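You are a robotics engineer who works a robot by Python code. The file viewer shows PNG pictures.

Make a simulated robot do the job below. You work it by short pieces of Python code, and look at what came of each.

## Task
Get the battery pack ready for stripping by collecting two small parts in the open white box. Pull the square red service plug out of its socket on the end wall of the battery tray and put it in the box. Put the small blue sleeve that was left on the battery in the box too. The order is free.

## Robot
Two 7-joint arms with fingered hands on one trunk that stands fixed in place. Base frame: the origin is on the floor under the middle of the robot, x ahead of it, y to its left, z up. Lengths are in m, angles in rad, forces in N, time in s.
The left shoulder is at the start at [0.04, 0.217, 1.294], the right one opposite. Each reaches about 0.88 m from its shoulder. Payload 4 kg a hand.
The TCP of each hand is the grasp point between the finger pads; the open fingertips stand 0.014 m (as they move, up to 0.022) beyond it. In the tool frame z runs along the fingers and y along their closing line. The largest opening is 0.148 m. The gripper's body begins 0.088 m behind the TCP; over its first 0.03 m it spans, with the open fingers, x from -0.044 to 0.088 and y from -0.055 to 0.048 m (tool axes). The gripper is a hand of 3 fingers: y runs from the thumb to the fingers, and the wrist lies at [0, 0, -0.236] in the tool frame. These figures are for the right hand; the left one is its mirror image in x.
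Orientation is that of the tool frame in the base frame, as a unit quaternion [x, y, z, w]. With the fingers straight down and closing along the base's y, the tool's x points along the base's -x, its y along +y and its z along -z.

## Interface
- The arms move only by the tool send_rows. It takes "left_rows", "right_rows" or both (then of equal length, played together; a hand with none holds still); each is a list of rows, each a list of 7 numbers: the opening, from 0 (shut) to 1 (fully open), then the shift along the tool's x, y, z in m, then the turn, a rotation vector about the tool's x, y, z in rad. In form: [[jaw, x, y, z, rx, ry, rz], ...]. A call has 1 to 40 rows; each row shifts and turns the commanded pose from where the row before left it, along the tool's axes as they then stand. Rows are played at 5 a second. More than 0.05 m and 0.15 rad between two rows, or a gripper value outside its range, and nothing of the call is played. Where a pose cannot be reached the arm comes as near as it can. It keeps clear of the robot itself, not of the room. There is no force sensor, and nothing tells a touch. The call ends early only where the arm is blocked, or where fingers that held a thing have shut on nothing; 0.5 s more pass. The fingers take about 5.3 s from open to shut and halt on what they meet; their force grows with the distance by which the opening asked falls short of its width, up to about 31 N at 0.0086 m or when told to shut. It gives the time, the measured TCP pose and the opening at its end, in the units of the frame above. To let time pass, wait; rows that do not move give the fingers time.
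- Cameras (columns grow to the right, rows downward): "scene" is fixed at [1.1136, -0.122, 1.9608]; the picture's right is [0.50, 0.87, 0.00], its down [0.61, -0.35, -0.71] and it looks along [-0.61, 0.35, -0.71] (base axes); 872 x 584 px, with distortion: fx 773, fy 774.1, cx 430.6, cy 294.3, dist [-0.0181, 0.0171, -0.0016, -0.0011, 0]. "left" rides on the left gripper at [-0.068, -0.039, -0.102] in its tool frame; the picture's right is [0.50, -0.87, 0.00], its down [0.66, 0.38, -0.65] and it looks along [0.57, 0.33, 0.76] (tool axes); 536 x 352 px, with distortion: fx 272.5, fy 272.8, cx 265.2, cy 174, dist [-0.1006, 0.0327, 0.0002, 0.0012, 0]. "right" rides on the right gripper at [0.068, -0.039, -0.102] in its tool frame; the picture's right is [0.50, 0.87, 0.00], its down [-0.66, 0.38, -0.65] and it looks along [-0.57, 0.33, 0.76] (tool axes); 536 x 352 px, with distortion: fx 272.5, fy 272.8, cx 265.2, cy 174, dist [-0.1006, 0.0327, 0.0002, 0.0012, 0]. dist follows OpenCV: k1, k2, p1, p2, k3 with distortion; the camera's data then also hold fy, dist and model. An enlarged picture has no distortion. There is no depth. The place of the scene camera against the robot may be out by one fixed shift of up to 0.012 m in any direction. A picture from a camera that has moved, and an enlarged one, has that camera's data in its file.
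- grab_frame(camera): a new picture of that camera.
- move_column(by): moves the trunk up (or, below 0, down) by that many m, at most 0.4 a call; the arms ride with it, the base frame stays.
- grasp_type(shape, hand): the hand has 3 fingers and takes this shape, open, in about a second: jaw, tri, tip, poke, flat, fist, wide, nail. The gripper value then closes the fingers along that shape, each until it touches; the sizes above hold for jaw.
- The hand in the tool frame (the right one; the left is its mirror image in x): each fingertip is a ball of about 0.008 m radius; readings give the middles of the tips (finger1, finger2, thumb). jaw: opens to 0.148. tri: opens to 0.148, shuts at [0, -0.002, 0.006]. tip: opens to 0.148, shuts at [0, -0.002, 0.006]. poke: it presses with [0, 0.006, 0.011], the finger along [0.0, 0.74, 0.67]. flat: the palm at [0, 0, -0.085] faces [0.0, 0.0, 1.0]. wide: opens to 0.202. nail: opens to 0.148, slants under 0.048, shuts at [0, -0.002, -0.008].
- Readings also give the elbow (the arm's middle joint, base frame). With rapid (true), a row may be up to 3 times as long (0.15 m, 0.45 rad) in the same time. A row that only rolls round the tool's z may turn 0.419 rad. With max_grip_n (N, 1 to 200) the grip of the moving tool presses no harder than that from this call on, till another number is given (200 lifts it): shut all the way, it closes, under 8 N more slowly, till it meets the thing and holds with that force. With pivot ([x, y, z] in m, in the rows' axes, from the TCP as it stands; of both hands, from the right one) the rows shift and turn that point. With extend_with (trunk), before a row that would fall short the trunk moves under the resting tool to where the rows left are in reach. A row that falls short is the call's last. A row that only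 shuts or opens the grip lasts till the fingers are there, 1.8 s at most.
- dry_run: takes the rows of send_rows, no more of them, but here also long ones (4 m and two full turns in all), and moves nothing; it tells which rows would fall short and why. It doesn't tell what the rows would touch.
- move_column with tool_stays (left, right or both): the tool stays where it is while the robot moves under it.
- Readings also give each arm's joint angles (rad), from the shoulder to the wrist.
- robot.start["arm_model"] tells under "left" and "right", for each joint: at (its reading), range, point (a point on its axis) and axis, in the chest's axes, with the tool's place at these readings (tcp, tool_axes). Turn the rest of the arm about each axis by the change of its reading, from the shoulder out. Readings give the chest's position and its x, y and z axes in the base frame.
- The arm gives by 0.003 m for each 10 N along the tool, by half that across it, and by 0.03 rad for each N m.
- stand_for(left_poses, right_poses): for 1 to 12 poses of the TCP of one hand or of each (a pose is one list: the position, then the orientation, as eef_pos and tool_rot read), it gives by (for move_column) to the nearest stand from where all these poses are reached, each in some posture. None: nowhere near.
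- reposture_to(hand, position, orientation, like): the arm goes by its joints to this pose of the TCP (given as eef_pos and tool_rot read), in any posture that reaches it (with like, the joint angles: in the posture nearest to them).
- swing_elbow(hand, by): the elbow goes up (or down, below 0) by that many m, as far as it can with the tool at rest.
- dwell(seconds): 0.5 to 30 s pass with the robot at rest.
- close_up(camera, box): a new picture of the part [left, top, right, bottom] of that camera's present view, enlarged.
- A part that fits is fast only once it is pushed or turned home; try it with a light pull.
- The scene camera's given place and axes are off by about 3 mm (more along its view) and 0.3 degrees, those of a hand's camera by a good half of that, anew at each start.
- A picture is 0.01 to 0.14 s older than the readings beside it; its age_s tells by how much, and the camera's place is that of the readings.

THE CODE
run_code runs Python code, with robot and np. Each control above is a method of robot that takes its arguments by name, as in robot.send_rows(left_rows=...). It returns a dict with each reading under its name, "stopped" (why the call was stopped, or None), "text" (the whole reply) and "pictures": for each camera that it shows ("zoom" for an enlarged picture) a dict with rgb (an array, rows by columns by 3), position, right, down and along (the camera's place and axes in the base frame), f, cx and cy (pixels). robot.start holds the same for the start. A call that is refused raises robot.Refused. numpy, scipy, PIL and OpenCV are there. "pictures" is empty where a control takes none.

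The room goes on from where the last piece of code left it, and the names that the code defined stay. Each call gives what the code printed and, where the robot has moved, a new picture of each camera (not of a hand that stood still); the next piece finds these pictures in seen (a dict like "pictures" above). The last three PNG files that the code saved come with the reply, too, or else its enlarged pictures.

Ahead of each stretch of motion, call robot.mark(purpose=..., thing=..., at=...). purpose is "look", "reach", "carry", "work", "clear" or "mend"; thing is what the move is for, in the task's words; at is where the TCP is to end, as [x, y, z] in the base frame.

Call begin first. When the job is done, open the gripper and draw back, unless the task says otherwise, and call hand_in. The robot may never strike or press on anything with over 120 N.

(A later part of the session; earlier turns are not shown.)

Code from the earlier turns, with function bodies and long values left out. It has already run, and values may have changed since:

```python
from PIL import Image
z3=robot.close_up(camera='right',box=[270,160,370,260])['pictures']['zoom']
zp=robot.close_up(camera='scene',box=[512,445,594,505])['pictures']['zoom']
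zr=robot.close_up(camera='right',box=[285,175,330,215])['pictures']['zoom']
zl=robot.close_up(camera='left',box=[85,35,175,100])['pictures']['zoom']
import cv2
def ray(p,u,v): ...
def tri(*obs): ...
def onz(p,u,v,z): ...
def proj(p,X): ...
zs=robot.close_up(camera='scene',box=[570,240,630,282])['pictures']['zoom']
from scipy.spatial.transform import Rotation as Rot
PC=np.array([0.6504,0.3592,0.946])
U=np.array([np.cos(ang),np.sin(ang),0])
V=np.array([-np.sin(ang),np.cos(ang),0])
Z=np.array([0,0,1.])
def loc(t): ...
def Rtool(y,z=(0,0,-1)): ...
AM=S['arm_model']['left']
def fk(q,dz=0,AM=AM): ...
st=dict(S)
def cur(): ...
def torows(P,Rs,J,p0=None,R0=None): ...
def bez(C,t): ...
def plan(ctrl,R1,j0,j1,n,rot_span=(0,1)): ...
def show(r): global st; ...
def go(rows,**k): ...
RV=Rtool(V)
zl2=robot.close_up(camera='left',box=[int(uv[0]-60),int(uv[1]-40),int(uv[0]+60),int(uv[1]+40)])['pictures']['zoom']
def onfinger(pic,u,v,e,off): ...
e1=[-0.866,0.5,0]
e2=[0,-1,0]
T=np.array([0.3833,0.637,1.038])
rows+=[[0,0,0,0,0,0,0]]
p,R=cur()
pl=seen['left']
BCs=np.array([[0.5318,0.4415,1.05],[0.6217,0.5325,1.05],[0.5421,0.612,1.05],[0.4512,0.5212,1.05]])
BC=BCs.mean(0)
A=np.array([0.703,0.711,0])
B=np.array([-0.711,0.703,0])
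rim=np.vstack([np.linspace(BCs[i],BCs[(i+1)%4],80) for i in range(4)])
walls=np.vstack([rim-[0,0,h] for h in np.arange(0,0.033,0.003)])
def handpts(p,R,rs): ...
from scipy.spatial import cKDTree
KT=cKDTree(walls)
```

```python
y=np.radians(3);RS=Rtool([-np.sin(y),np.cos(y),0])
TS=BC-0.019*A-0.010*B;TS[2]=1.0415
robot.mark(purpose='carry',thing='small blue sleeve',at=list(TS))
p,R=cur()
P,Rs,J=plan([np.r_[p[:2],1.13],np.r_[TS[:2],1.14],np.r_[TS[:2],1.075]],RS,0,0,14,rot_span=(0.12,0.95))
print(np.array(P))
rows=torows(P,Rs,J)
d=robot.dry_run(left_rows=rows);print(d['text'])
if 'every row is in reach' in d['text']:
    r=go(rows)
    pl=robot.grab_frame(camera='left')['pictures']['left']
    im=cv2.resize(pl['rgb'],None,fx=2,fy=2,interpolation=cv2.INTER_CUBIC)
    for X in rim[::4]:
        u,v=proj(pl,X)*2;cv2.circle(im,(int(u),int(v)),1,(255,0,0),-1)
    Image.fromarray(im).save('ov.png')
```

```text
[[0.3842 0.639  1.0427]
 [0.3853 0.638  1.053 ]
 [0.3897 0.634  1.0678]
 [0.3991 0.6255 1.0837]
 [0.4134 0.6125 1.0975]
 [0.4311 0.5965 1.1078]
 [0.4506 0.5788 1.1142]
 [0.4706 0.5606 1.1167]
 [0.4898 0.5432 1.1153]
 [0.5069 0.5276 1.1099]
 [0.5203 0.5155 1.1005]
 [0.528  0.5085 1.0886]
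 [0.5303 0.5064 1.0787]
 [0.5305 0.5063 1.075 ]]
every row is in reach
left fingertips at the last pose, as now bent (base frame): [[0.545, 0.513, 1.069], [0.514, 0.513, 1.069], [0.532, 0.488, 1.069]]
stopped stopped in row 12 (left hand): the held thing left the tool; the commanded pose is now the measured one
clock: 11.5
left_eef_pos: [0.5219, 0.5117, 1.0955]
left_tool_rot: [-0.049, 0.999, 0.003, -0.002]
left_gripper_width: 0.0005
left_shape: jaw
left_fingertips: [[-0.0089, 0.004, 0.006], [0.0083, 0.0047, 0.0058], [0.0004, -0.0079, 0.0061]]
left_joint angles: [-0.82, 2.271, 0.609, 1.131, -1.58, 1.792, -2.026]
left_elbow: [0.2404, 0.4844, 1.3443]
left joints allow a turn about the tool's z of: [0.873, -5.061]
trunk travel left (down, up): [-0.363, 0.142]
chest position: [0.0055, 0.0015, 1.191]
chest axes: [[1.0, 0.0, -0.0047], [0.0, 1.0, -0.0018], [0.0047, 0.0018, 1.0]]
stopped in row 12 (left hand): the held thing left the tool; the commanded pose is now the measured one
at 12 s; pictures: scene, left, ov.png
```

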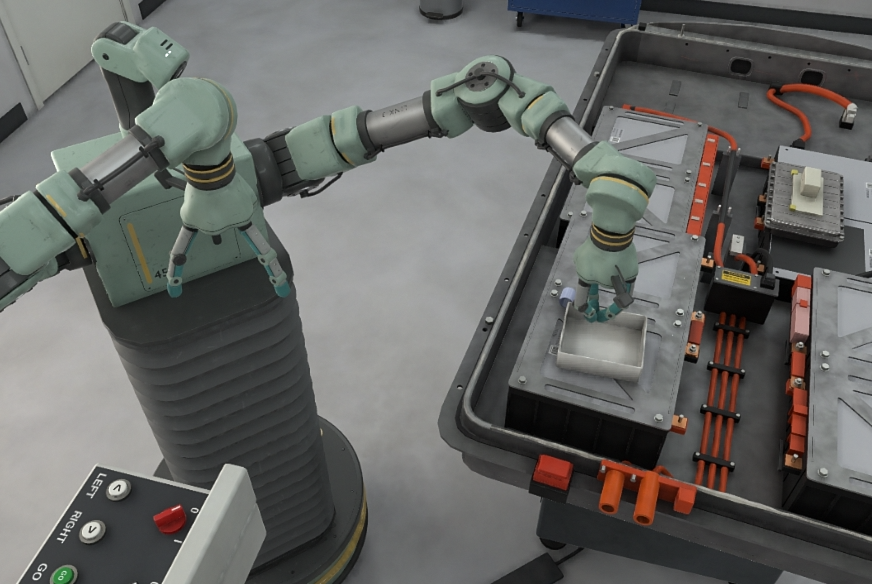

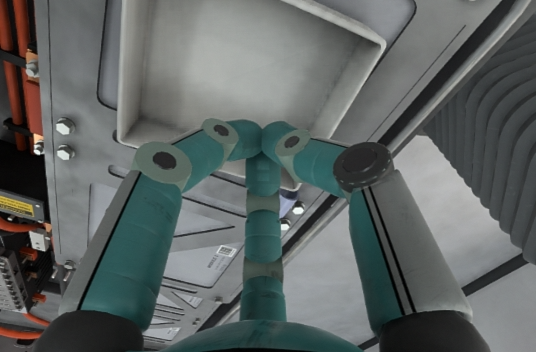

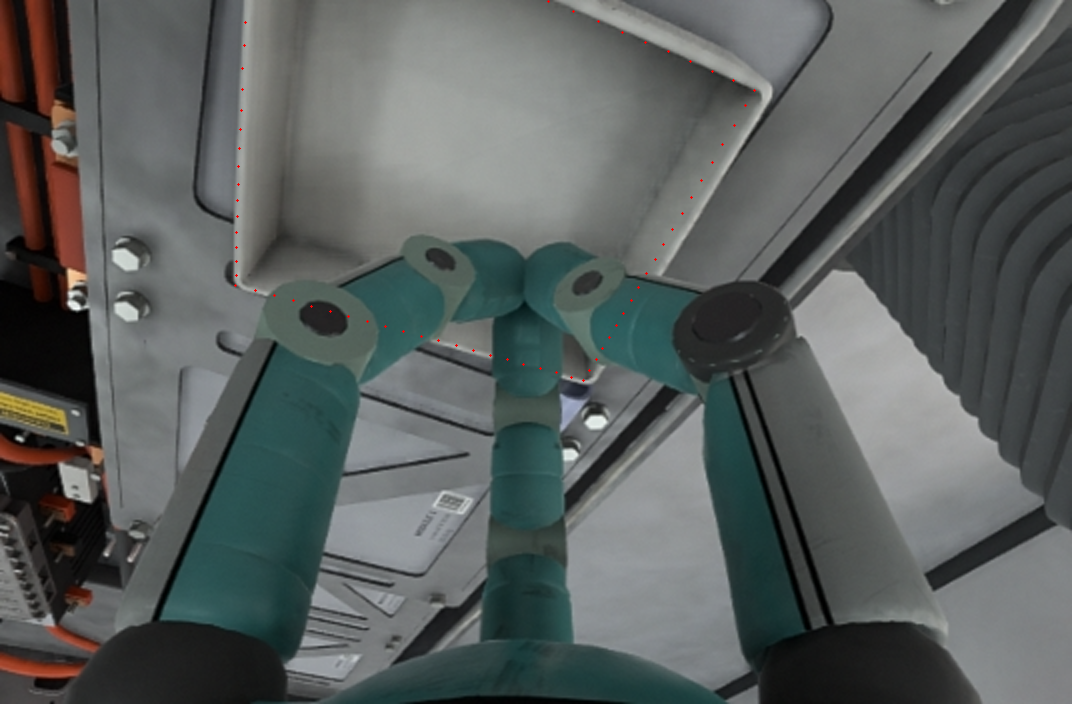

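```python
zs3=robot.close_up(camera='scene',box=[535,275,601,319])['pictures']['zoom']
zl3=robot.close_up(camera='left',box=[255,180,325,240])['pictures']['zoom']
pr=robot.grab_frame(camera='right')['pictures']['right']
X=onz(seen['scene'],567,297,1.029);print(X,proj(pr,X))
zs4=robot.close_up(camera='scene',box=[520,230,700,400])['pictures']['zoom']
```

```text
[0.4255 0.5408 1.029 ] [456.3924 230.8091]
at 12 s; pictures: 098_zoom.png, 099_zoom.png, 101_zoom.png
```

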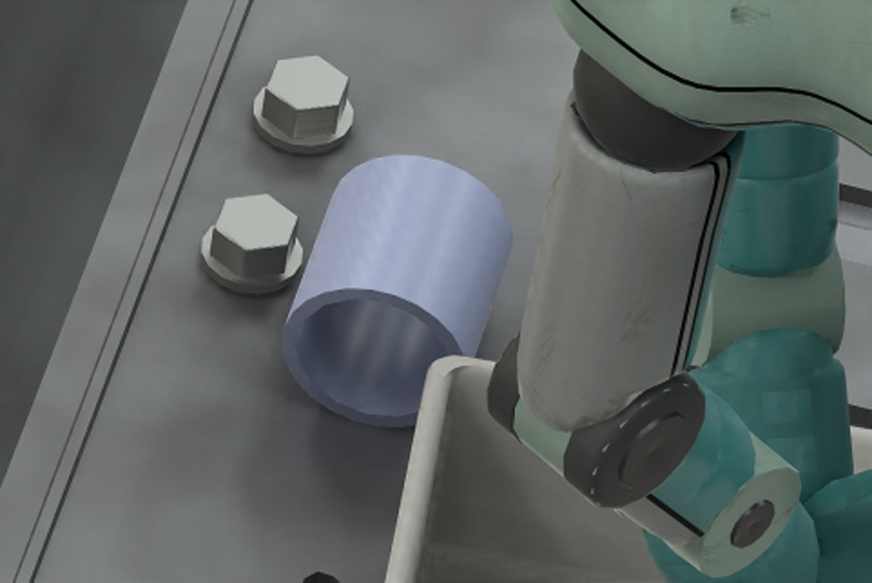

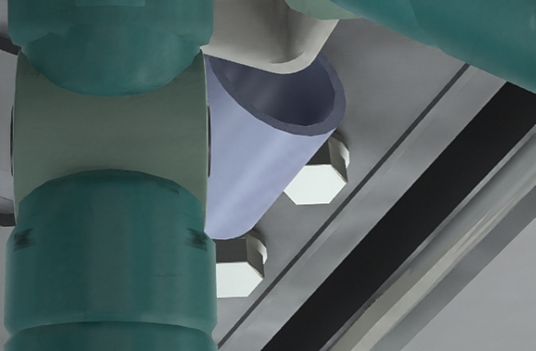

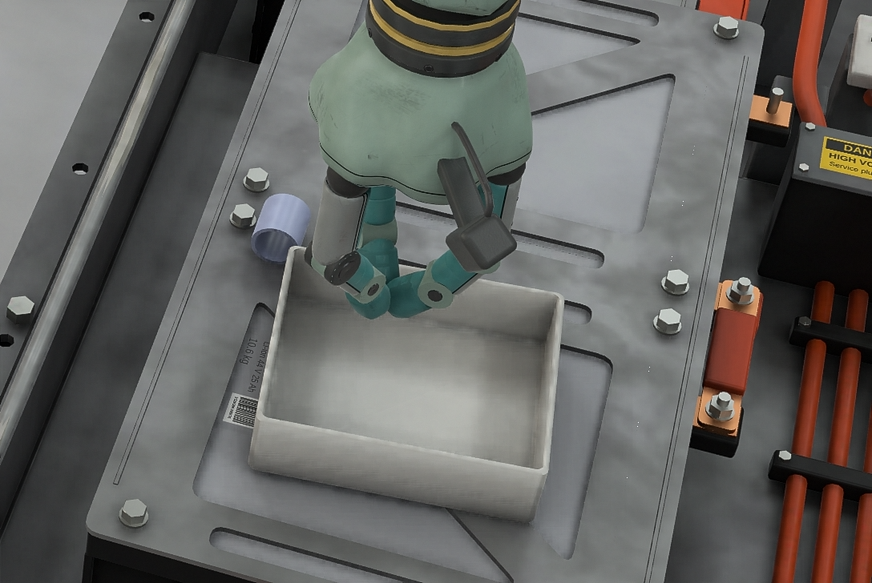

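```python
from scipy.optimize import least_squares
print('dia',np.linalg.norm(onz(zl2,186,173,1.0443)-onz(zl2,353,173,1.0443)),'bore',np.linalg.norm(onz(zl2,200,173,1.0443)-onz(zl2,339,173,1.0443)))
b1=tri((zs3,256,221),(zl3,315,184));b2=tri((zs3,308,83),(zl3,232,279));print(b1,b2)
print('corner',tri((zs3,433,360),(zl3,295,72)))
ps=[(283,340),(296,307),(325,292),(355,288),(400,298),(440,321),(465,352),(415,424),(380,426),(335,414),(300,385)]
pq=[(345,100),(338,124),(305,136),(270,128),(235,103),(210,72),(335,70)]
def circ(x,n=360,off=0):
    c=x[:3];ax=np.array([np.cos(x[3]),np.sin(x[3]),0]);s=np.cross(ax,Z);t=np.linspace(0,2*np.pi,n)
    return c+off*ax+x[4]*(np.outer(np.cos(t),s)+np.outer(np.sin(t),Z))
pf=[(345,178),(370,161),(405,155),(450,166),(490,192),(511,228)]
def pj(pic,X):
    d=X-pic['position'];w=d@pic['along'];return np.c_[pic['f']*(d@pic['right'])/w+pic['cx'],pic['f']*(d@pic['down'])/w+pic['cy']]
def res(x):
    o=[]
    for pic,pp,off in ((zs3,ps,0),(zl3,pq,0),(zs3,pf,x[5]),(zl3,[(222,240),(245,234)],x[5])):
        uv=pj(pic,circ(x,3000,off))
        o+=[np.linalg.norm(uv-np.array(a),axis=1).min() for a in pp]
    return o
f=least_squares(res,[0.4345,0.530,1.028,np.radians(128),0.012,0.028],x_scale=[.001,.001,.001,.03,.001,.001],diff_step=1e-4)
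x=f.x;print(x,np.degrees(x[3]),np.round(f.fun,1))
AX=np.array([np.cos(x[3]),np.sin(x[3]),0]);SC=x[:3]+AX*x[5]/2
def inbox(X): d=X-BC;return np.array([d@A,d@B,X[2]])
print('centre',SC,inbox(SC),'bolts',inbox(b1[0]),inbox(b2[0]))
print('bolt w',np.linalg.norm(onz(zs3,214,218,1.024)-onz(zs3,298,224,1.024)))
```

```text
dia 0.02348830606592311 bore 0.01955014695920555
(array([0.4011, 0.5329, 1.0251]), [0.0002, 0.0002]) (array([0.3832, 0.5547, 1.0248]), [0.0003, 0.0003])
corner (array([0.451 , 0.52  , 1.0501]), [0.0004, 0.0004])
[0.4318 0.5285 1.0289 2.2711 0.0121 0.0255] 130.12183917313507 [1.  0.5 1.2 1.7 3.5 2.8 0.1 0.6 0.5 2.  0.1 0.4 1.4 2.6 3.5 1.8 2.  1.1 3.2 1.3 0.1 1.3 0.9 0.2 4.9 3.2]
centre [0.4236 0.5382 1.0289] [-0.0714  0.0884  1.0289] bolts [-0.091   0.1007  1.0251] [-0.0881  0.1287  1.0248]
bolt w 0.010914277714577243
at 12 s; pictures: none, as the robot has not moved
```

```python
cmd=[np.array(st['left_eef_pos']),Rot.from_quat(st['left_tool_rot'])]
def meas(): return np.array(st['left_eef_pos']),Rot.from_quat(st['left_tool_rot'])
def cur(): return cmd[0].copy(),cmd[1]
def go(rows,**k):
    r=robot.send_rows(left_rows=rows,**k);show(r)
    if r['stopped']: cmd[:]=meas()
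    else:
        for w in rows:
            cmd[0]=cmd[0]+cmd[1].apply(w[1:4]);cmd[1]=cmd[1]*Rot.from_rotvec(w[4:7])
    print('cmd',cmd[0],'err',meas()[0]-cmd[0],(meas()[1]*cmd[1].inv()).as_rotvec())
    return r
def Ryaw(d): y=np.radians(d);return Rtool([-np.sin(y),np.cos(y),0])
RG=Ryaw(10)
TG=SC+0.0088*U;TG[2]=1.034
for r_ in (0.029,0.016):
    H=handpts(TG,RG,[r_]*3)
    print(r_,'box',KT.query(H)[0].min()-0.010,'bolts',[np.linalg.norm(H-b[0],axis=1).min()-0.009-0.0055 for b in (b1,b2)])
robot.mark(purpose='mend',thing='small blue sleeve',at=list(TG))
rows=torows(*plan([np.r_[TG[:2],1.10],np.r_[TG[:2],1.072]],RG,0.03,0.042/0.148,9))
r=go(rows)
pl=robot.grab_frame(camera='left')['pictures']['left']
uv=proj(pl,SC)
zl4=robot.close_up(camera='left',box=[int(uv[0]-90),int(uv[1]-55),int(uv[0]+90),int(uv[1]+65)])['pictures']['zoom']
def overlay(pic,Xs,name,s=2):
    im=cv2.resize(pic['rgb'],None,fx=s,fy=s,interpolation=cv2.INTER_CUBIC)
    for X in Xs:
        u,v=(proj(pic,X)+0.5)*s-0.5;cv2.circle(im,(int(round(u)),int(round(v))),1,(255,255,0),-1)
    Image.fromarray(im).save(name)
overlay(zl4,list(circ(x,40))+list(circ(x,40,x[5]))+list(rim[::2]),'ov.png')
```

```text
0.029 box 0.0068895399499268855 bolts [np.float64(0.006691243152274578), np.float64(0.002191892593957554)]
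0.016 box 0.006586172940730732 bolts [np.float64(0.006990164926997333), np.float64(0.007926564267561883)]
stopped None
clock: 14.4
left_eef_pos: [0.4313, 0.5428, 1.0724]
left_tool_rot: [-0.084, 0.996, -0.001, 0.002]
left_gripper_width: 0.0429
left_shape: jaw
left_fingertips: [[-0.0246, 0.0143, 0.0059], [0.0255, 0.0135, 0.0046], [-0.0001, -0.0292, 0.006]]
left_joint angles: [-0.524, 2.0, 0.459, 1.489, -1.761, 1.805, -1.855]
left_elbow: [0.1413, 0.5449, 1.3198]
left joints allow a turn about the tool's z of: [1.047, -4.887]
trunk travel left (down, up): [-0.363, 0.142]
chest position: [0.0031, 0.0027, 1.1899]
chest axes: [[1.0, 0.0, -0.0037], [0.0, 1.0, -0.0024], [0.0037, 0.0024, 1.0]]
cmd [0.4304 0.5438 1.072 ] err [ 0.0009 -0.001   0.0004] [-0.0016 -0.0042 -0.0063]
at 14 s; pictures: scene, left, ov.png
```

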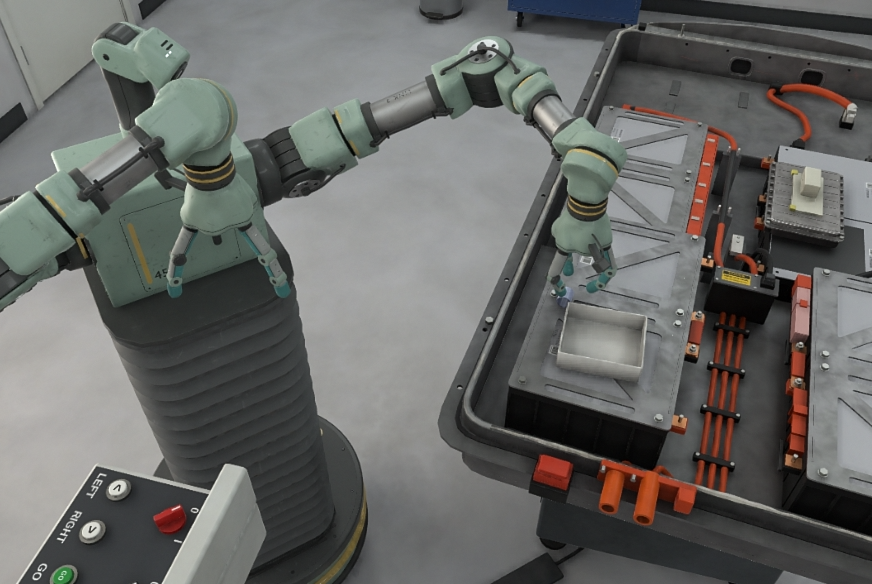

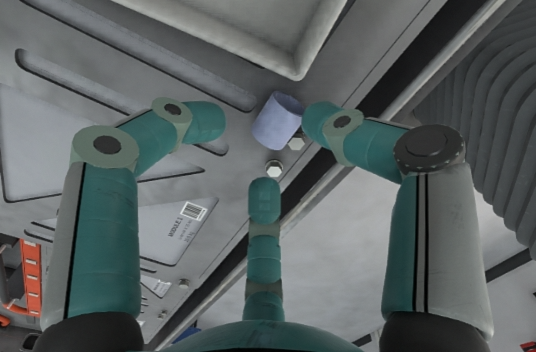

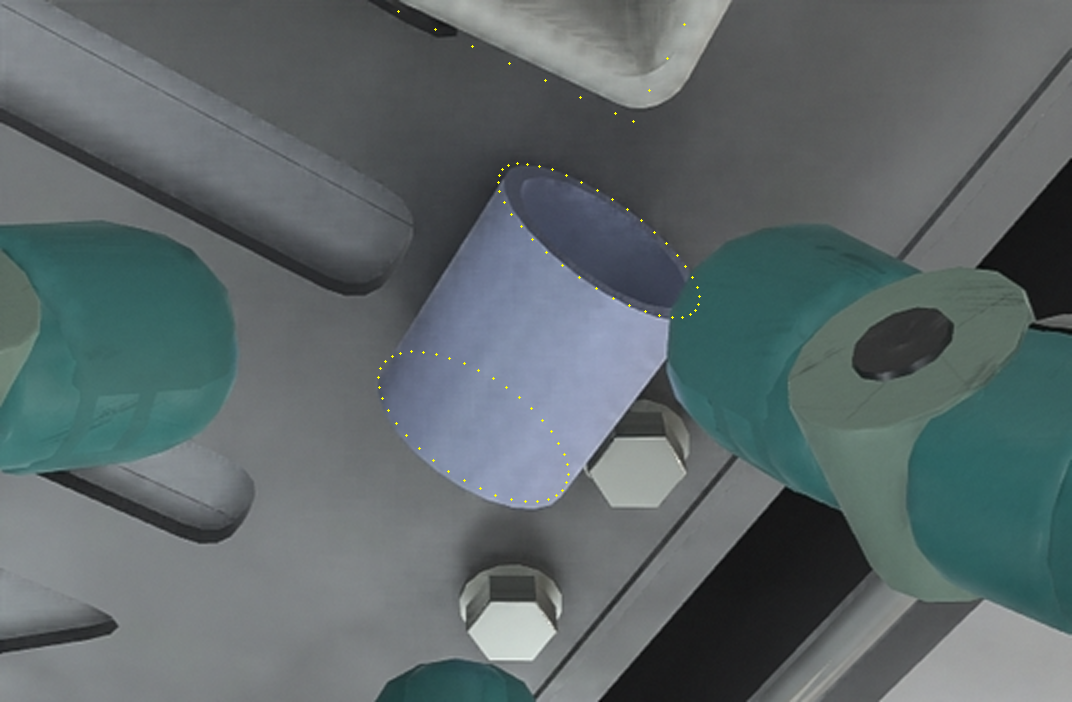

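```python
rows=torows(*plan([TG],RG,0.042/0.148,0.039/0.148,6))
rows+=[[0.0135/0.148,0,0,0,0,0,0]]
r=go(rows,max_grip_n=15)
z_=robot.close_up(camera='left',box=[190,90,370,210])['pictures']['zoom']
z_s=robot.close_up(camera='scene',box=[525,265,615,325])['pictures']['zoom']
```

```text
stopped None
clock: 17.2
left_eef_pos: [0.4295, 0.5437, 1.0355]
left_tool_rot: [-0.084, 0.996, -0.001, 0.002]
left_gripper_width: 0.0181
left_shape: jaw
left_fingertips: [[-0.0085, 0.005, 0.0044], [0.0129, 0.0098, 0.0057], [-0.0012, -0.0161, 0.005]]
left_joint angles: [-0.586, 1.962, 0.459, 1.527, -1.761, 1.707, -1.792]
left_elbow: [0.1428, 0.5509, 1.303]
left joints allow a turn about the tool's z of: [1.222, -4.887]
trunk travel left (down, up): [-0.363, 0.142]
chest position: [0.0029, 0.0026, 1.1899]
chest axes: [[1.0, 0.0, -0.0036], [0.0, 1.0, -0.0023], [0.0036, 0.0023, 1.0]]
cmd [0.4304 0.5438 1.034 ] err [-0.0009 -0.0001  0.0015] [-0.0016 -0.0042 -0.0063]
at 17 s; pictures: scene, left, 107_zoom.png, 108_zoom.png
```

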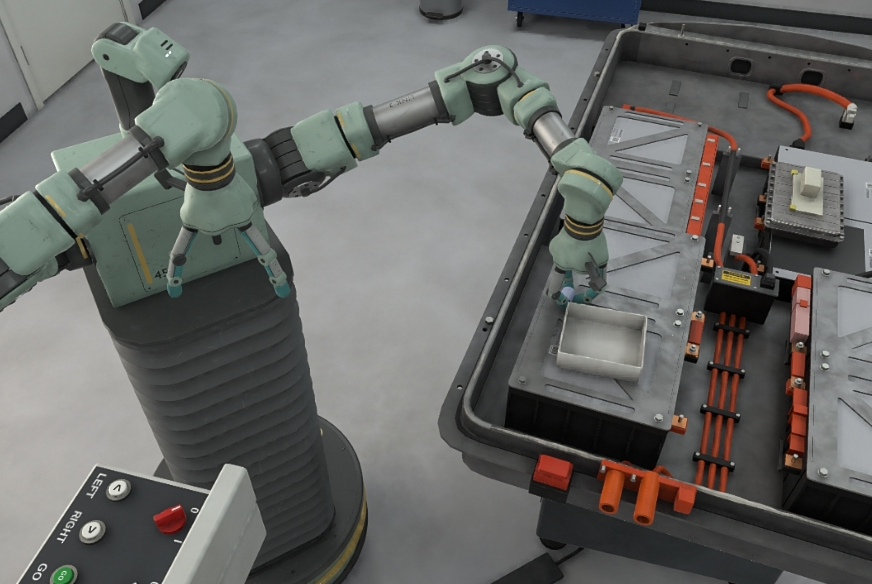

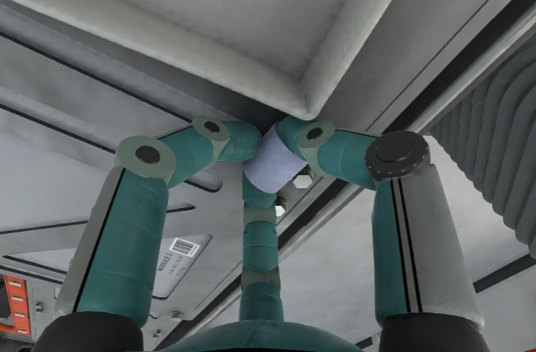

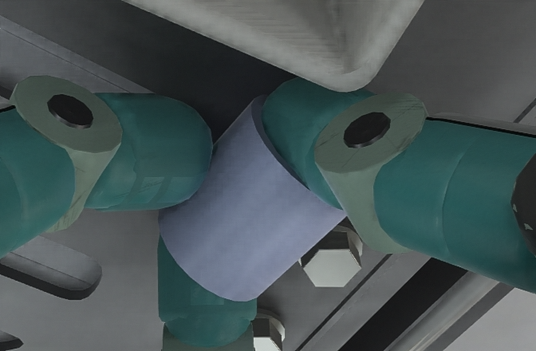

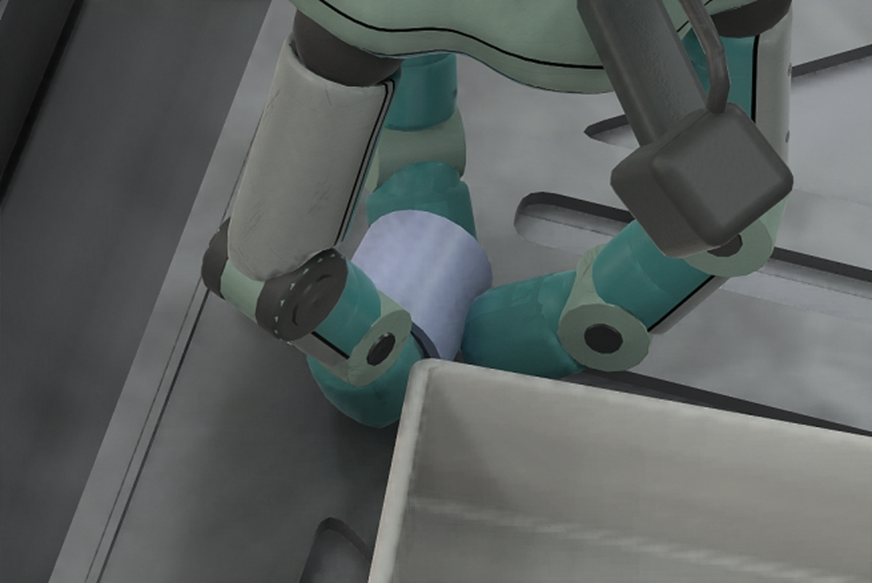

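```python
RS=Ryaw(15.3)
for a in (-0.018,-0.021,-0.024):
    print(a,[round(KT.query(handpts(np.r_[(BC+a*A+b*B)[:2],1.0385],RS,[0.027]*3))[0].min()-0.010,4) for b in (-0.002,0,0.002)])
TS=BC-0.021*A-0.0005*B;TS[2]=1.037
robot.mark(purpose='carry',thing='small blue sleeve',at=list(TS))
p,R=cur()
P,Rs,J=plan([np.r_[p[:2],1.095],np.r_[p[:2],1.105],np.r_[TS[:2],1.10],np.r_[TS[:2],1.10],np.r_[TS[:2],1.068]],RS,0.0135/0.148,0.0135/0.148,14,rot_span=(0.2,0.95))
print(np.array(P))
r=go(torows(P,Rs,J))
pl=robot.grab_frame(camera='left')['pictures']['left']
overlay(pl,rim[::4],'ov.png')
```

```text
-0.018 [np.float64(0.0056), np.float64(0.0075), np.float64(0.0058)]
-0.021 [np.float64(0.0056), np.float64(0.0075), np.float64(0.0058)]
-0.024 [np.float64(0.0056), np.float64(0.0075), np.float64(0.0059)]
[[0.4304 0.5438 1.0364]
 [0.4304 0.5438 1.043 ]
 [0.4307 0.5437 1.0531]
 [0.4321 0.5433 1.066 ]
 [0.4372 0.5415 1.08  ]
 [0.4488 0.5374 1.0907]
 [0.4642 0.532  1.0961]
 [0.4803 0.5263 1.0979]
 [0.4959 0.5208 1.0973]
 [0.5097 0.5159 1.0941]
 [0.5195 0.5125 1.0866]
 [0.5221 0.5116 1.077 ]
 [0.5223 0.5115 1.0704]
 [0.5223 0.5115 1.068 ]]
stopped None
clock: 20.5
left_eef_pos: [0.522, 0.5114, 1.0692]
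left_tool_rot: [-0.129, 0.992, -0.001, 0.001]
left_gripper_width: 0.0184
left_shape: jaw
left_fingertips: [[-0.0083, 0.0051, 0.0028], [0.0129, 0.0098, 0.0057], [-0.0012, -0.0161, 0.005]]
left_joint angles: [-0.852, 2.246, 0.604, 1.173, -1.553, 1.705, -1.808]
left_elbow: [0.2342, 0.4919, 1.3316]
left joints allow a turn about the tool's z of: [1.047, -4.712]
trunk travel left (down, up): [-0.363, 0.142]
chest position: [0.0057, 0.0022, 1.1919]
chest axes: [[1.0, 0.0, -0.0041], [0.0, 1.0, -0.0021], [0.0041, 0.0021, 1.0]]
cmd [0.5223 0.5115 1.068 ] err [-0.0003 -0.0001  0.0012] [-0.0017 -0.0022 -0.0084]
at 20 s; pictures: scene, left, ov.png
```

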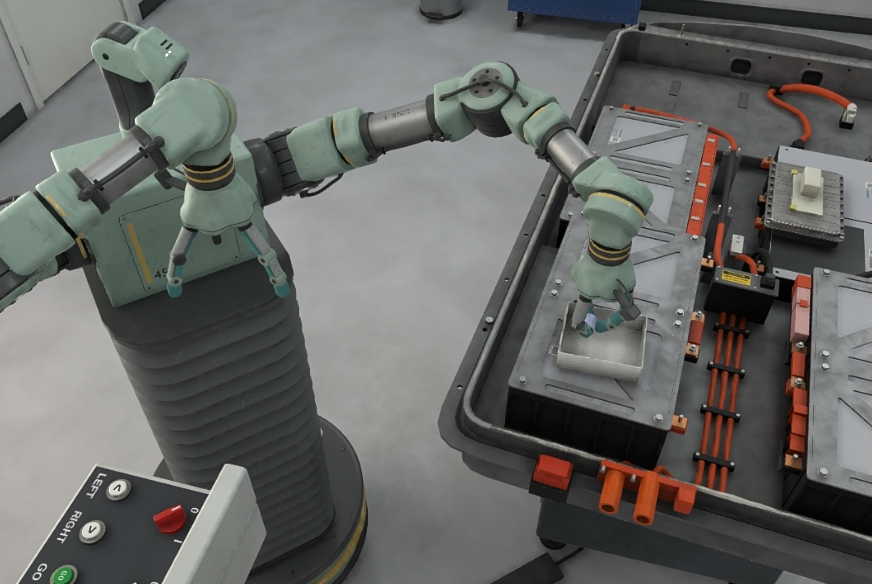

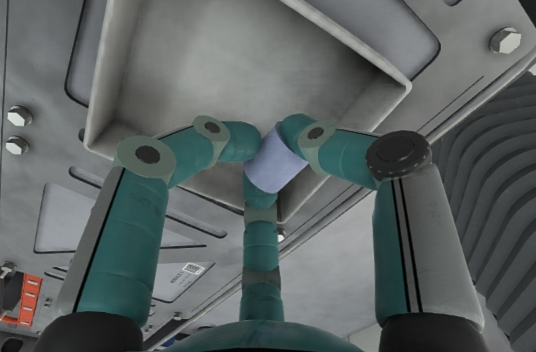

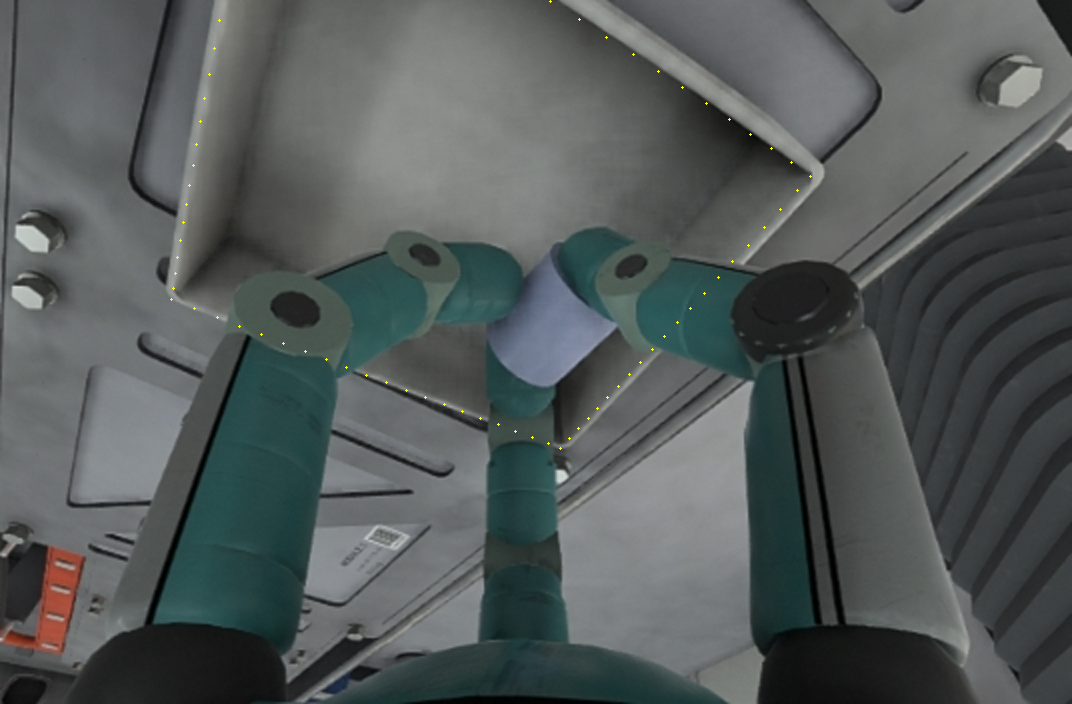

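```python
r=go(torows(*plan([TS],RS,0.0135/0.148,0.0135/0.148,5)))
robot.mark(purpose='clear',thing='small blue sleeve',at=[TS[0],TS[1],1.09])
r=go([[0.038/0.148,0,0,0,0,0,0]])
z_=robot.close_up(camera='left',box=[170,70,390,220])['pictures']['zoom']
```

```text
stopped None
clock: 21.8
left_eef_pos: [0.522, 0.5124, 1.0388]
left_tool_rot: [-0.133, 0.991, -0.002, 0.001]
left_gripper_width: 0.0184
left_shape: jaw
left_fingertips: [[-0.0083, 0.0051, 0.0028], [0.0129, 0.0098, 0.0057], [-0.0012, -0.0161, 0.005]]
left_joint angles: [-0.916, 2.213, 0.651, 1.208, -1.58, 1.653, -1.747]
left_elbow: [0.2388, 0.5005, 1.3183]
left joints allow a turn about the tool's z of: [1.222, -4.712]
trunk travel left (down, up): [-0.363, 0.142]
chest position: [0.0057, 0.0022, 1.1916]
chest axes: [[1.0, 0.0, -0.0042], [0.0, 1.0, -0.0021], [0.0042, 0.0021, 1.0]]
cmd [0.5223 0.5115 1.037 ] err [-0.0003  0.0009  0.0018] [-0.0037 -0.0025 -0.0002]
stopped None
clock: 23.0
left_eef_pos: [0.5221, 0.5125, 1.0389]
left_tool_rot: [-0.133, 0.991, -0.002, 0.001]
left_gripper_width: 0.039
left_shape: jaw
left_fingertips: [[-0.0226, 0.0127, 0.0047], [0.0234, 0.0144, 0.0064], [-0.0006, -0.027, 0.0045]]
left_joint angles: [-0.915, 2.211, 0.649, 1.206, -1.578, 1.651, -1.747]
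left_elbow: [0.2388, 0.5005, 1.3183]
left joints allow a turn about the tool's z of: [1.222, -4.712]
trunk travel left (down, up): [-0.363, 0.142]
chest position: [0.0058, 0.0022, 1.1916]
chest axes: [[1.0, 0.0, -0.0042], [0.0, 1.0, -0.0021], [0.0042, 0.0021, 1.0]]
cmd [0.5223 0.5115 1.037 ] err [-0.0002  0.001   0.0019] [-0.0037 -0.0025 -0.0002]
at 23 s; pictures: scene, left, 115_zoom.png
```

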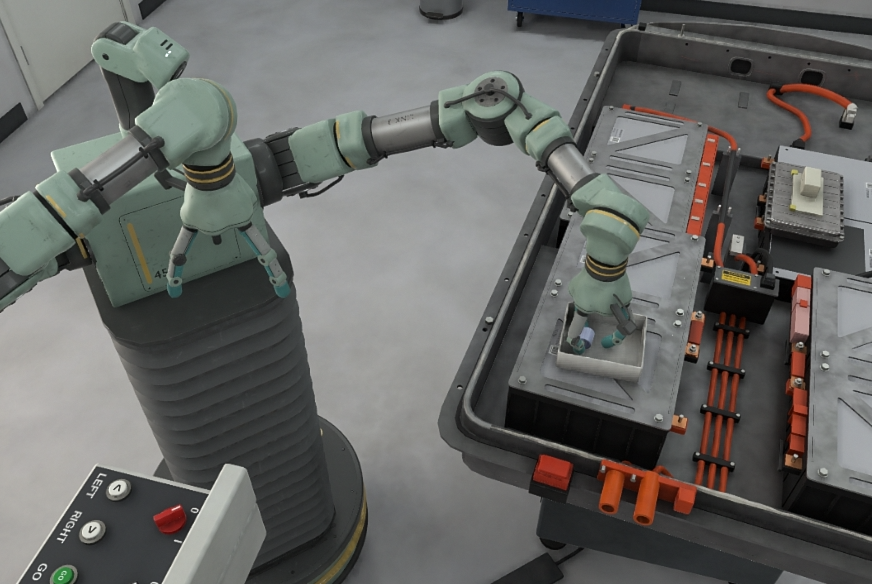

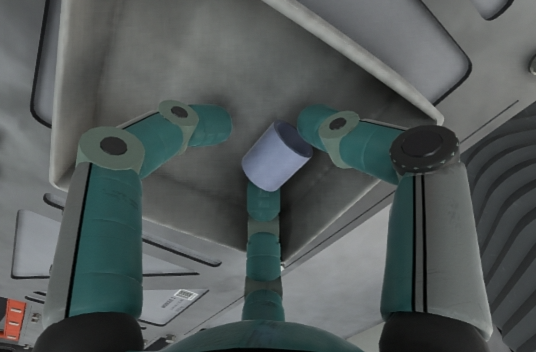

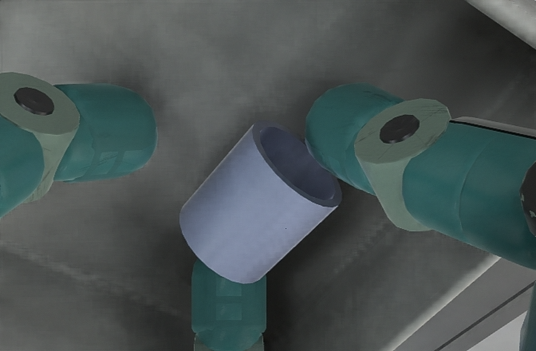

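```python
zr5=robot.close_up(camera='right',box=[280,212,352,272])['pictures']['zoom']
zs5=robot.close_up(camera='scene',box=[555,440,665,513])['pictures']['zoom']
Image.fromarray(cv2.resize(zr5['rgb'],None,fx=2,fy=2,interpolation=cv2.INTER_CUBIC)).save('a.png')
Image.fromarray(zs5['rgb']).save('b.png')
Image.fromarray(cv2.resize(z3['rgb'],None,fx=2,fy=2,interpolation=cv2.INTER_CUBIC)).save('c.png')
```

```text
at 23 s; pictures: a.png, b.png, c.png
```

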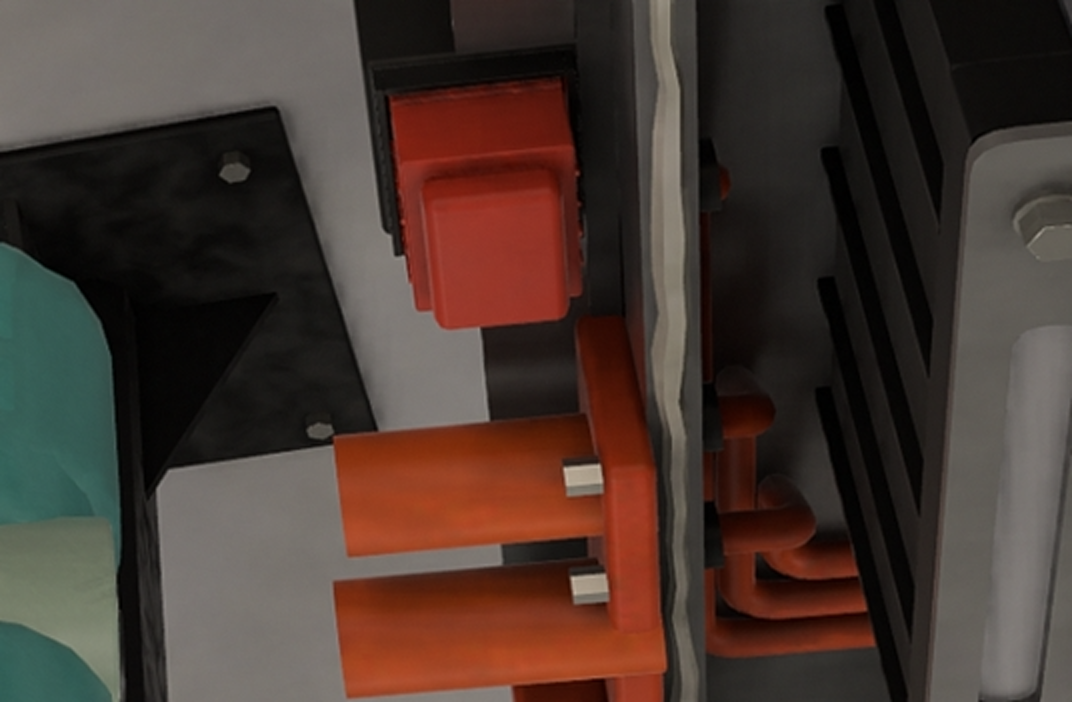

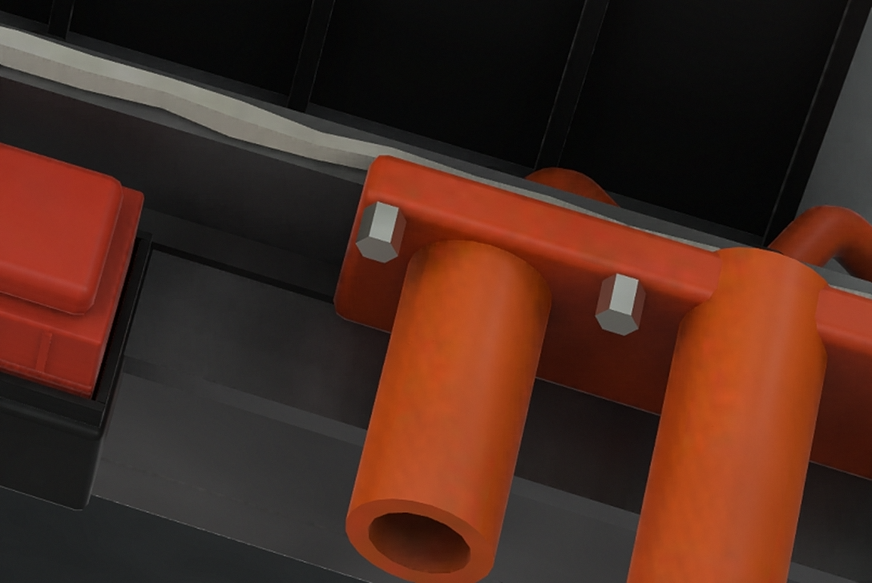

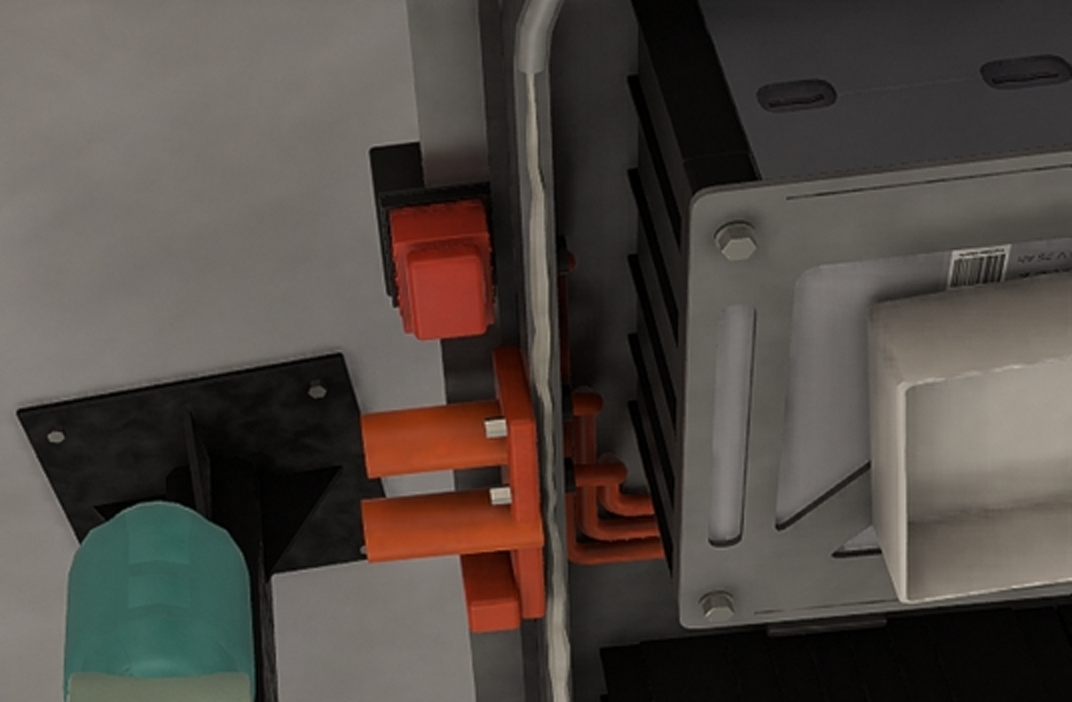

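```python
print('flange top outer',loc(tri((zs5,365,184),(zr5,303,232),(z3,254,209))))
print('flange top inner',loc(tri((zs5,376,154),(zr5,327,231),(z3,268,209))))
print('flange low outer',loc(tri((zs5,334,315),(zr5,288,160),(z3,247,175))))
print('stud',loc(tri((zs5,377,246),(zr5,282,239),(z3,243,214))))
for nm,a_,b_,c_ in (('nl',(254,272),(205,175),(200,81)),('fl',(311,93),(325,163),(287,74)),('nr',(584,371),(218,290),(208,155)),('fr',(631,186),(333,278),(291,147))):
    print(nm,loc(tri((zp,*a_),(zr,*b_),(zr5,*c_))))
def W(u,v,z): return np.r_[(PC+u*U+v*V)[:2],z]
def boxd(H,lo,hi):
    L=np.c_[(H-PC)@U,(H-PC)@V,H[:,2]];return np.linalg.norm(np.maximum(np.maximum(np.array(lo)-L,L-np.array(hi)),0),axis=1).min()
obs={'wall':([-.2,.027,.8],[.3,.045,.957]),'flange':([.063,.017,.92],[.2,.027,.974]),'stud':([.066,.008,.961],[.073,.02,.969]),'socket':([-.031,-.022,.89],[.031,.022,.925]),'plug':([-.026,-.0178,.92],[.026,.0178,.946])}
def Rp(tu,tv): return Rtool(V,-Z+U*np.tan(np.radians(tu))-V*np.tan(np.radians(tv)))
for tu,tv in ((6,0),(5,2),(4,4)):
    H=handpts(W(-0.0006,-0.0155,0.944),Rp(tu,tv),[0.046]*3)
    print(tu,tv,{k:round(boxd(H,*v)-0.009,4) for k,v in obs.items()})
    Rr=Rp(tu,tv)
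    rows=torows([np.r_[TS[:2],1.10],W(0,-0.0155,1.08),W(0,-0.0155,1.0),W(0,-0.0155,0.944),W(0,-0.0155,1.0),W(0,-0.0155,1.05)],[RS]+[Rr]*5,[0.5]*6)
    print(robot.dry_run(left_rows=rows)['text'])
```

```text
flange top outer (array([0.0644, 0.0189, 0.9651]), [0.0031, 0.0017, 0.0017])
flange top inner (array([0.0658, 0.029 , 0.9644]), [0.0011, 0.0012, 0.0007])
flange low outer (array([0.0663, 0.0176, 0.9254]), [0.0008, 0.001, 0.0004])
stud (array([0.0699, 0.0091, 0.9637]), [0.0014, 0.0012, 0.0008])
nl (array([-0.026 , -0.0184,  0.9465]), [0.0012, 0.0009, 0.0009])
fl (array([-0.0256,  0.0171,  0.9469]), [0.0004, 0.0008, 0.0008])
nr (array([ 0.0261, -0.0186,  0.9467]), [0.0019, 0.001, 0.0012])
fr (array([0.0258, 0.0171, 0.947 ]), [0.0011, 0.0006, 0.0009])
6 0 {'wall': np.float64(0.0043), 'flange': np.float64(0.0058), 'stud': np.float64(0.0091), 'socket': np.float64(0.0033), 'plug': np.float64(0.0046)}
left hand would fall short: row 2, 3, 4, 5, 6 (row 2: joint 1, 2 at its end (1 is at the shoulder); short by 0.034 m and 0.07 rad; another posture of the arm reaches the last pose; with extend_with the robot looks for a place from which the rows are in reach)
left fingertips at the last pose, as now bent (base frame): [[0.668, 0.371, 1.049], [0.633, 0.343, 1.043], [0.677, 0.326, 1.047]]
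5 2 {'wall': np.float64(0.0035), 'flange': np.float64(0.0047), 'stud': np.float64(0.0083), 'socket': np.float64(0.0033), 'plug': np.float64(0.0047)}
left hand would fall short: row 2, 3, 4, 5, 6 (row 2: joint 1, 2 at its end (1 is at the shoulder); short by 0.032 m and 0.07 rad; another posture of the arm reaches the last pose; with extend_with the robot looks for a place from which the rows are in reach)
left fingertips at the last pose, as now bent (base frame): [[0.668, 0.371, 1.048], [0.633, 0.343, 1.043], [0.677, 0.326, 1.048]]
4 4 {'wall': np.float64(0.0029), 'flange': np.float64(0.0039), 'stud': np.float64(0.0075), 'socket': np.float64(0.0033), 'plug': np.float64(0.0047)}
left hand would fall short: row 2, 3, 4, 5, 6 (row 2: joint 1, 2 at its end (1 is at the shoulder); short by 0.028 m and 0.052 rad; another posture of the arm reaches the last pose; with extend_with the robot looks for a place from which the rows are in reach)
left fingertips at the last pose, as now bent (base frame): [[0.668, 0.371, 1.047], [0.633, 0.343, 1.043], [0.677, 0.326, 1.049]]
at 23 s; pictures: scene
```

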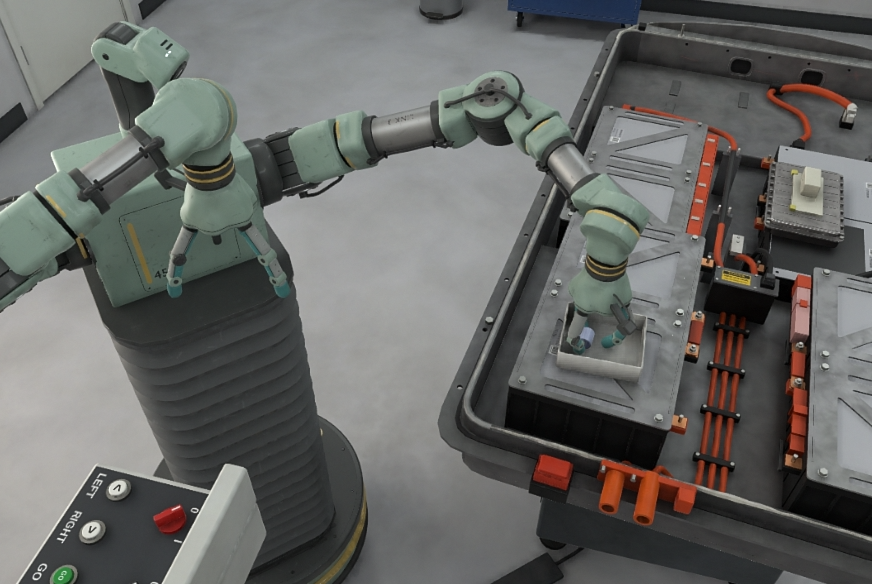

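```python
LIM=np.array(AM['range']);DZ=-0.1
def ik(p,R,q0,w=0.01,dz=DZ,qref=None):
    qref=q0 if qref is None else qref
    def f(q):
        P,M,_=fk(q,dz);return np.r_[(P-p)*10,(Rot.from_matrix(M)*R.inv()).as_rotvec()*2,w*(q-qref)]
    s=least_squares(f,np.clip(q0,LIM[:,0]+.03,LIM[:,1]-.03),bounds=(LIM[:,0]+.02,LIM[:,1]-.02));return s.x,np.linalg.norm(s.fun[:6])
qn=np.array(st['left_joint angles'])
RP=Rp(6,1)
qa,e=ik(np.r_[TS[:2],1.13],RS,qn);print(qa,e)
HP=W(0,-0.0155,1.11)
for g in ([2.2,0.55,-2.2,0.8,-1.0,1.8,-1.8],[1.9,0.55,-1.6,0.8,-1.5,1.8,-1.8],[1.5,0.4,-0.8,0.8,-2.3,1.9,-1.8],[1.3,0.3,-0.3,0.8,-2.8,1.9,-1.8],[1.3,0.3,-0.3,0.8,0.3,-1.9,1.4]):
    qb,e=ik(HP,RP,np.array(g));print('goal',qb,round(e,4),fk(qb,DZ)[2][3])
    for t in np.linspace(0,1,6):
        P,M,pp=fk(qa+(qb-qa)*t,DZ);print('   ',P,M[:,2],pp[3])
print(robot.stand_for(left_poses=[list(HP)+list(RP.as_quat()),list(W(0,-0.0155,0.944))+list(RP.as_quat())])['text'])
```

```text
[-0.8091  2.3199  0.5981  1.0246 -1.5699  1.8773 -1.9559] 6.073675178490761e-05
goal [ 2.0513  0.359  -2.5288  0.6506 -1.2903  1.7355 -1.359 ] 0.0 [0.3598 0.3282 1.3322]
    [0.5223 0.5115 1.13  ] [ 0.  0. -1.] [0.246  0.472  1.3554]
    [0.3473 0.6998 1.0876] [ 0.1359 -0.1487 -0.9795] [0.0988 0.5585 1.3095]
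    [0.3026 0.6655 0.9016] [ 0.1849 -0.4739 -0.861 ] [0.0726 0.5803 1.1717]
    [0.4166 0.5023 0.8068] [ 0.0312 -0.675  -0.7372] [0.185  0.5365 1.0907]
    [0.5567 0.3715 0.8776] [-0.1359 -0.4958 -0.8578] [0.324  0.4446 1.1572]
    [0.6603 0.3473 1.11  ] [ 0.0914  0.0535 -0.9944] [0.3598 0.3282 1.3322]
goal [ 1.9349  0.4478 -1.9956  0.6507 -1.8694  1.9462 -1.3609] 0.0 [0.3629 0.3495 1.303 ]
    [0.5223 0.5115 1.13  ] [ 0.  0. -1.] [0.246  0.472  1.3554]
    [0.3567 0.7025 1.1111] [ 0.1307 -0.0834 -0.9879] [0.1037 0.555  1.3168]
    [0.3014 0.6973 0.9436] [ 0.1713 -0.3607 -0.9168] [0.0695 0.5812 1.1888]
    [0.4092 0.5604 0.8402] [ 0.059  -0.5663 -0.8221] [0.1675 0.547  1.1014]
    [0.558  0.4178 0.8998] [-0.0818 -0.4362 -0.8962] [0.3062 0.4633 1.1463]
    [0.6603 0.3473 1.11  ] [ 0.0914  0.0535 -0.9944] [0.3629 0.3495 1.303 ]
goal [ 1.7422  0.4611 -1.2985  0.6508 -2.6694  2.2981 -1.5581] 0.0 [0.3734 0.3527 1.2591]
    [0.5223 0.5115 1.13  ] [ 0.  0. -1.] [0.246  0.472  1.3554]
    [0.3633 0.7053 1.1306] [ 0.115  -0.0178 -0.9932] [0.1093 0.5531 1.319 ]
    [0.2944 0.7257 0.9811] [ 0.1345 -0.2412 -0.9612] [0.0694 0.5812 1.1968]
    [0.3896 0.616  0.8688] [ 0.0526 -0.4389 -0.897 ] [0.155  0.5515 1.1013]
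    [0.5485 0.4683 0.9129] [-0.0531 -0.3562 -0.9329] [0.2942 0.4702 1.1229]
    [0.6603 0.3473 1.11  ] [ 0.0914  0.0535 -0.9944] [0.3734 0.3527 1.2591]
goal [ 1.7058  0.4495 -1.1623  0.6509 -2.8423  2.3745 -1.6251] 0.0001 [0.376  0.35   1.2509]
    [0.5223 0.5115 1.13  ] [ 0.  0. -1.] [0.246  0.472  1.3554]
    [0.3636 0.7064 1.1333] [ 0.1111 -0.0055 -0.9938] [0.11   0.5531 1.3185]
    [0.2922 0.7306 0.986 ] [ 0.1252 -0.2194 -0.9676] [0.0696 0.5812 1.1963]
    [0.3852 0.625  0.872 ] [ 0.047  -0.415  -0.9086] [0.1541 0.5513 1.0993]
    [0.5462 0.4765 0.9136] [-0.0515 -0.34   -0.939 ] [0.2937 0.4692 1.1175]
    [0.6603 0.3473 1.11  ] [ 0.0914  0.0535 -0.9944] [0.376  0.35   1.2509]
goal [ 1.6148 -0.0056  0.773   0.6503  0.1091 -2.5489  2.7919] 0.0001 [0.4038 0.2352 1.2307]
    [0.5223 0.5115 1.13  ] [ 0.  0. -1.] [0.246  0.472  1.3554]
    [0.5357 0.7169 1.3265] [ 0.9391  0.0476 -0.3403] [0.1008 0.5616 1.2987]
    [0.3521 0.9543 1.357 ] [0.6125 0.6628 0.4309] [0.0706 0.5786 1.1502]
    [0.3142 0.9933 1.0586] [ 0.0092  0.9876 -0.157 ] [0.1809 0.5194 1.0437]
    [0.553  0.7013 0.9102] [ 0.1017  0.4513 -0.8866] [0.3371 0.3963 1.0774]
    [0.6603 0.3473 1.11  ] [ 0.0915  0.0536 -0.9944] [0.4038 0.2352 1.2307]
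by: None
at 23 s; pictures: scene
```

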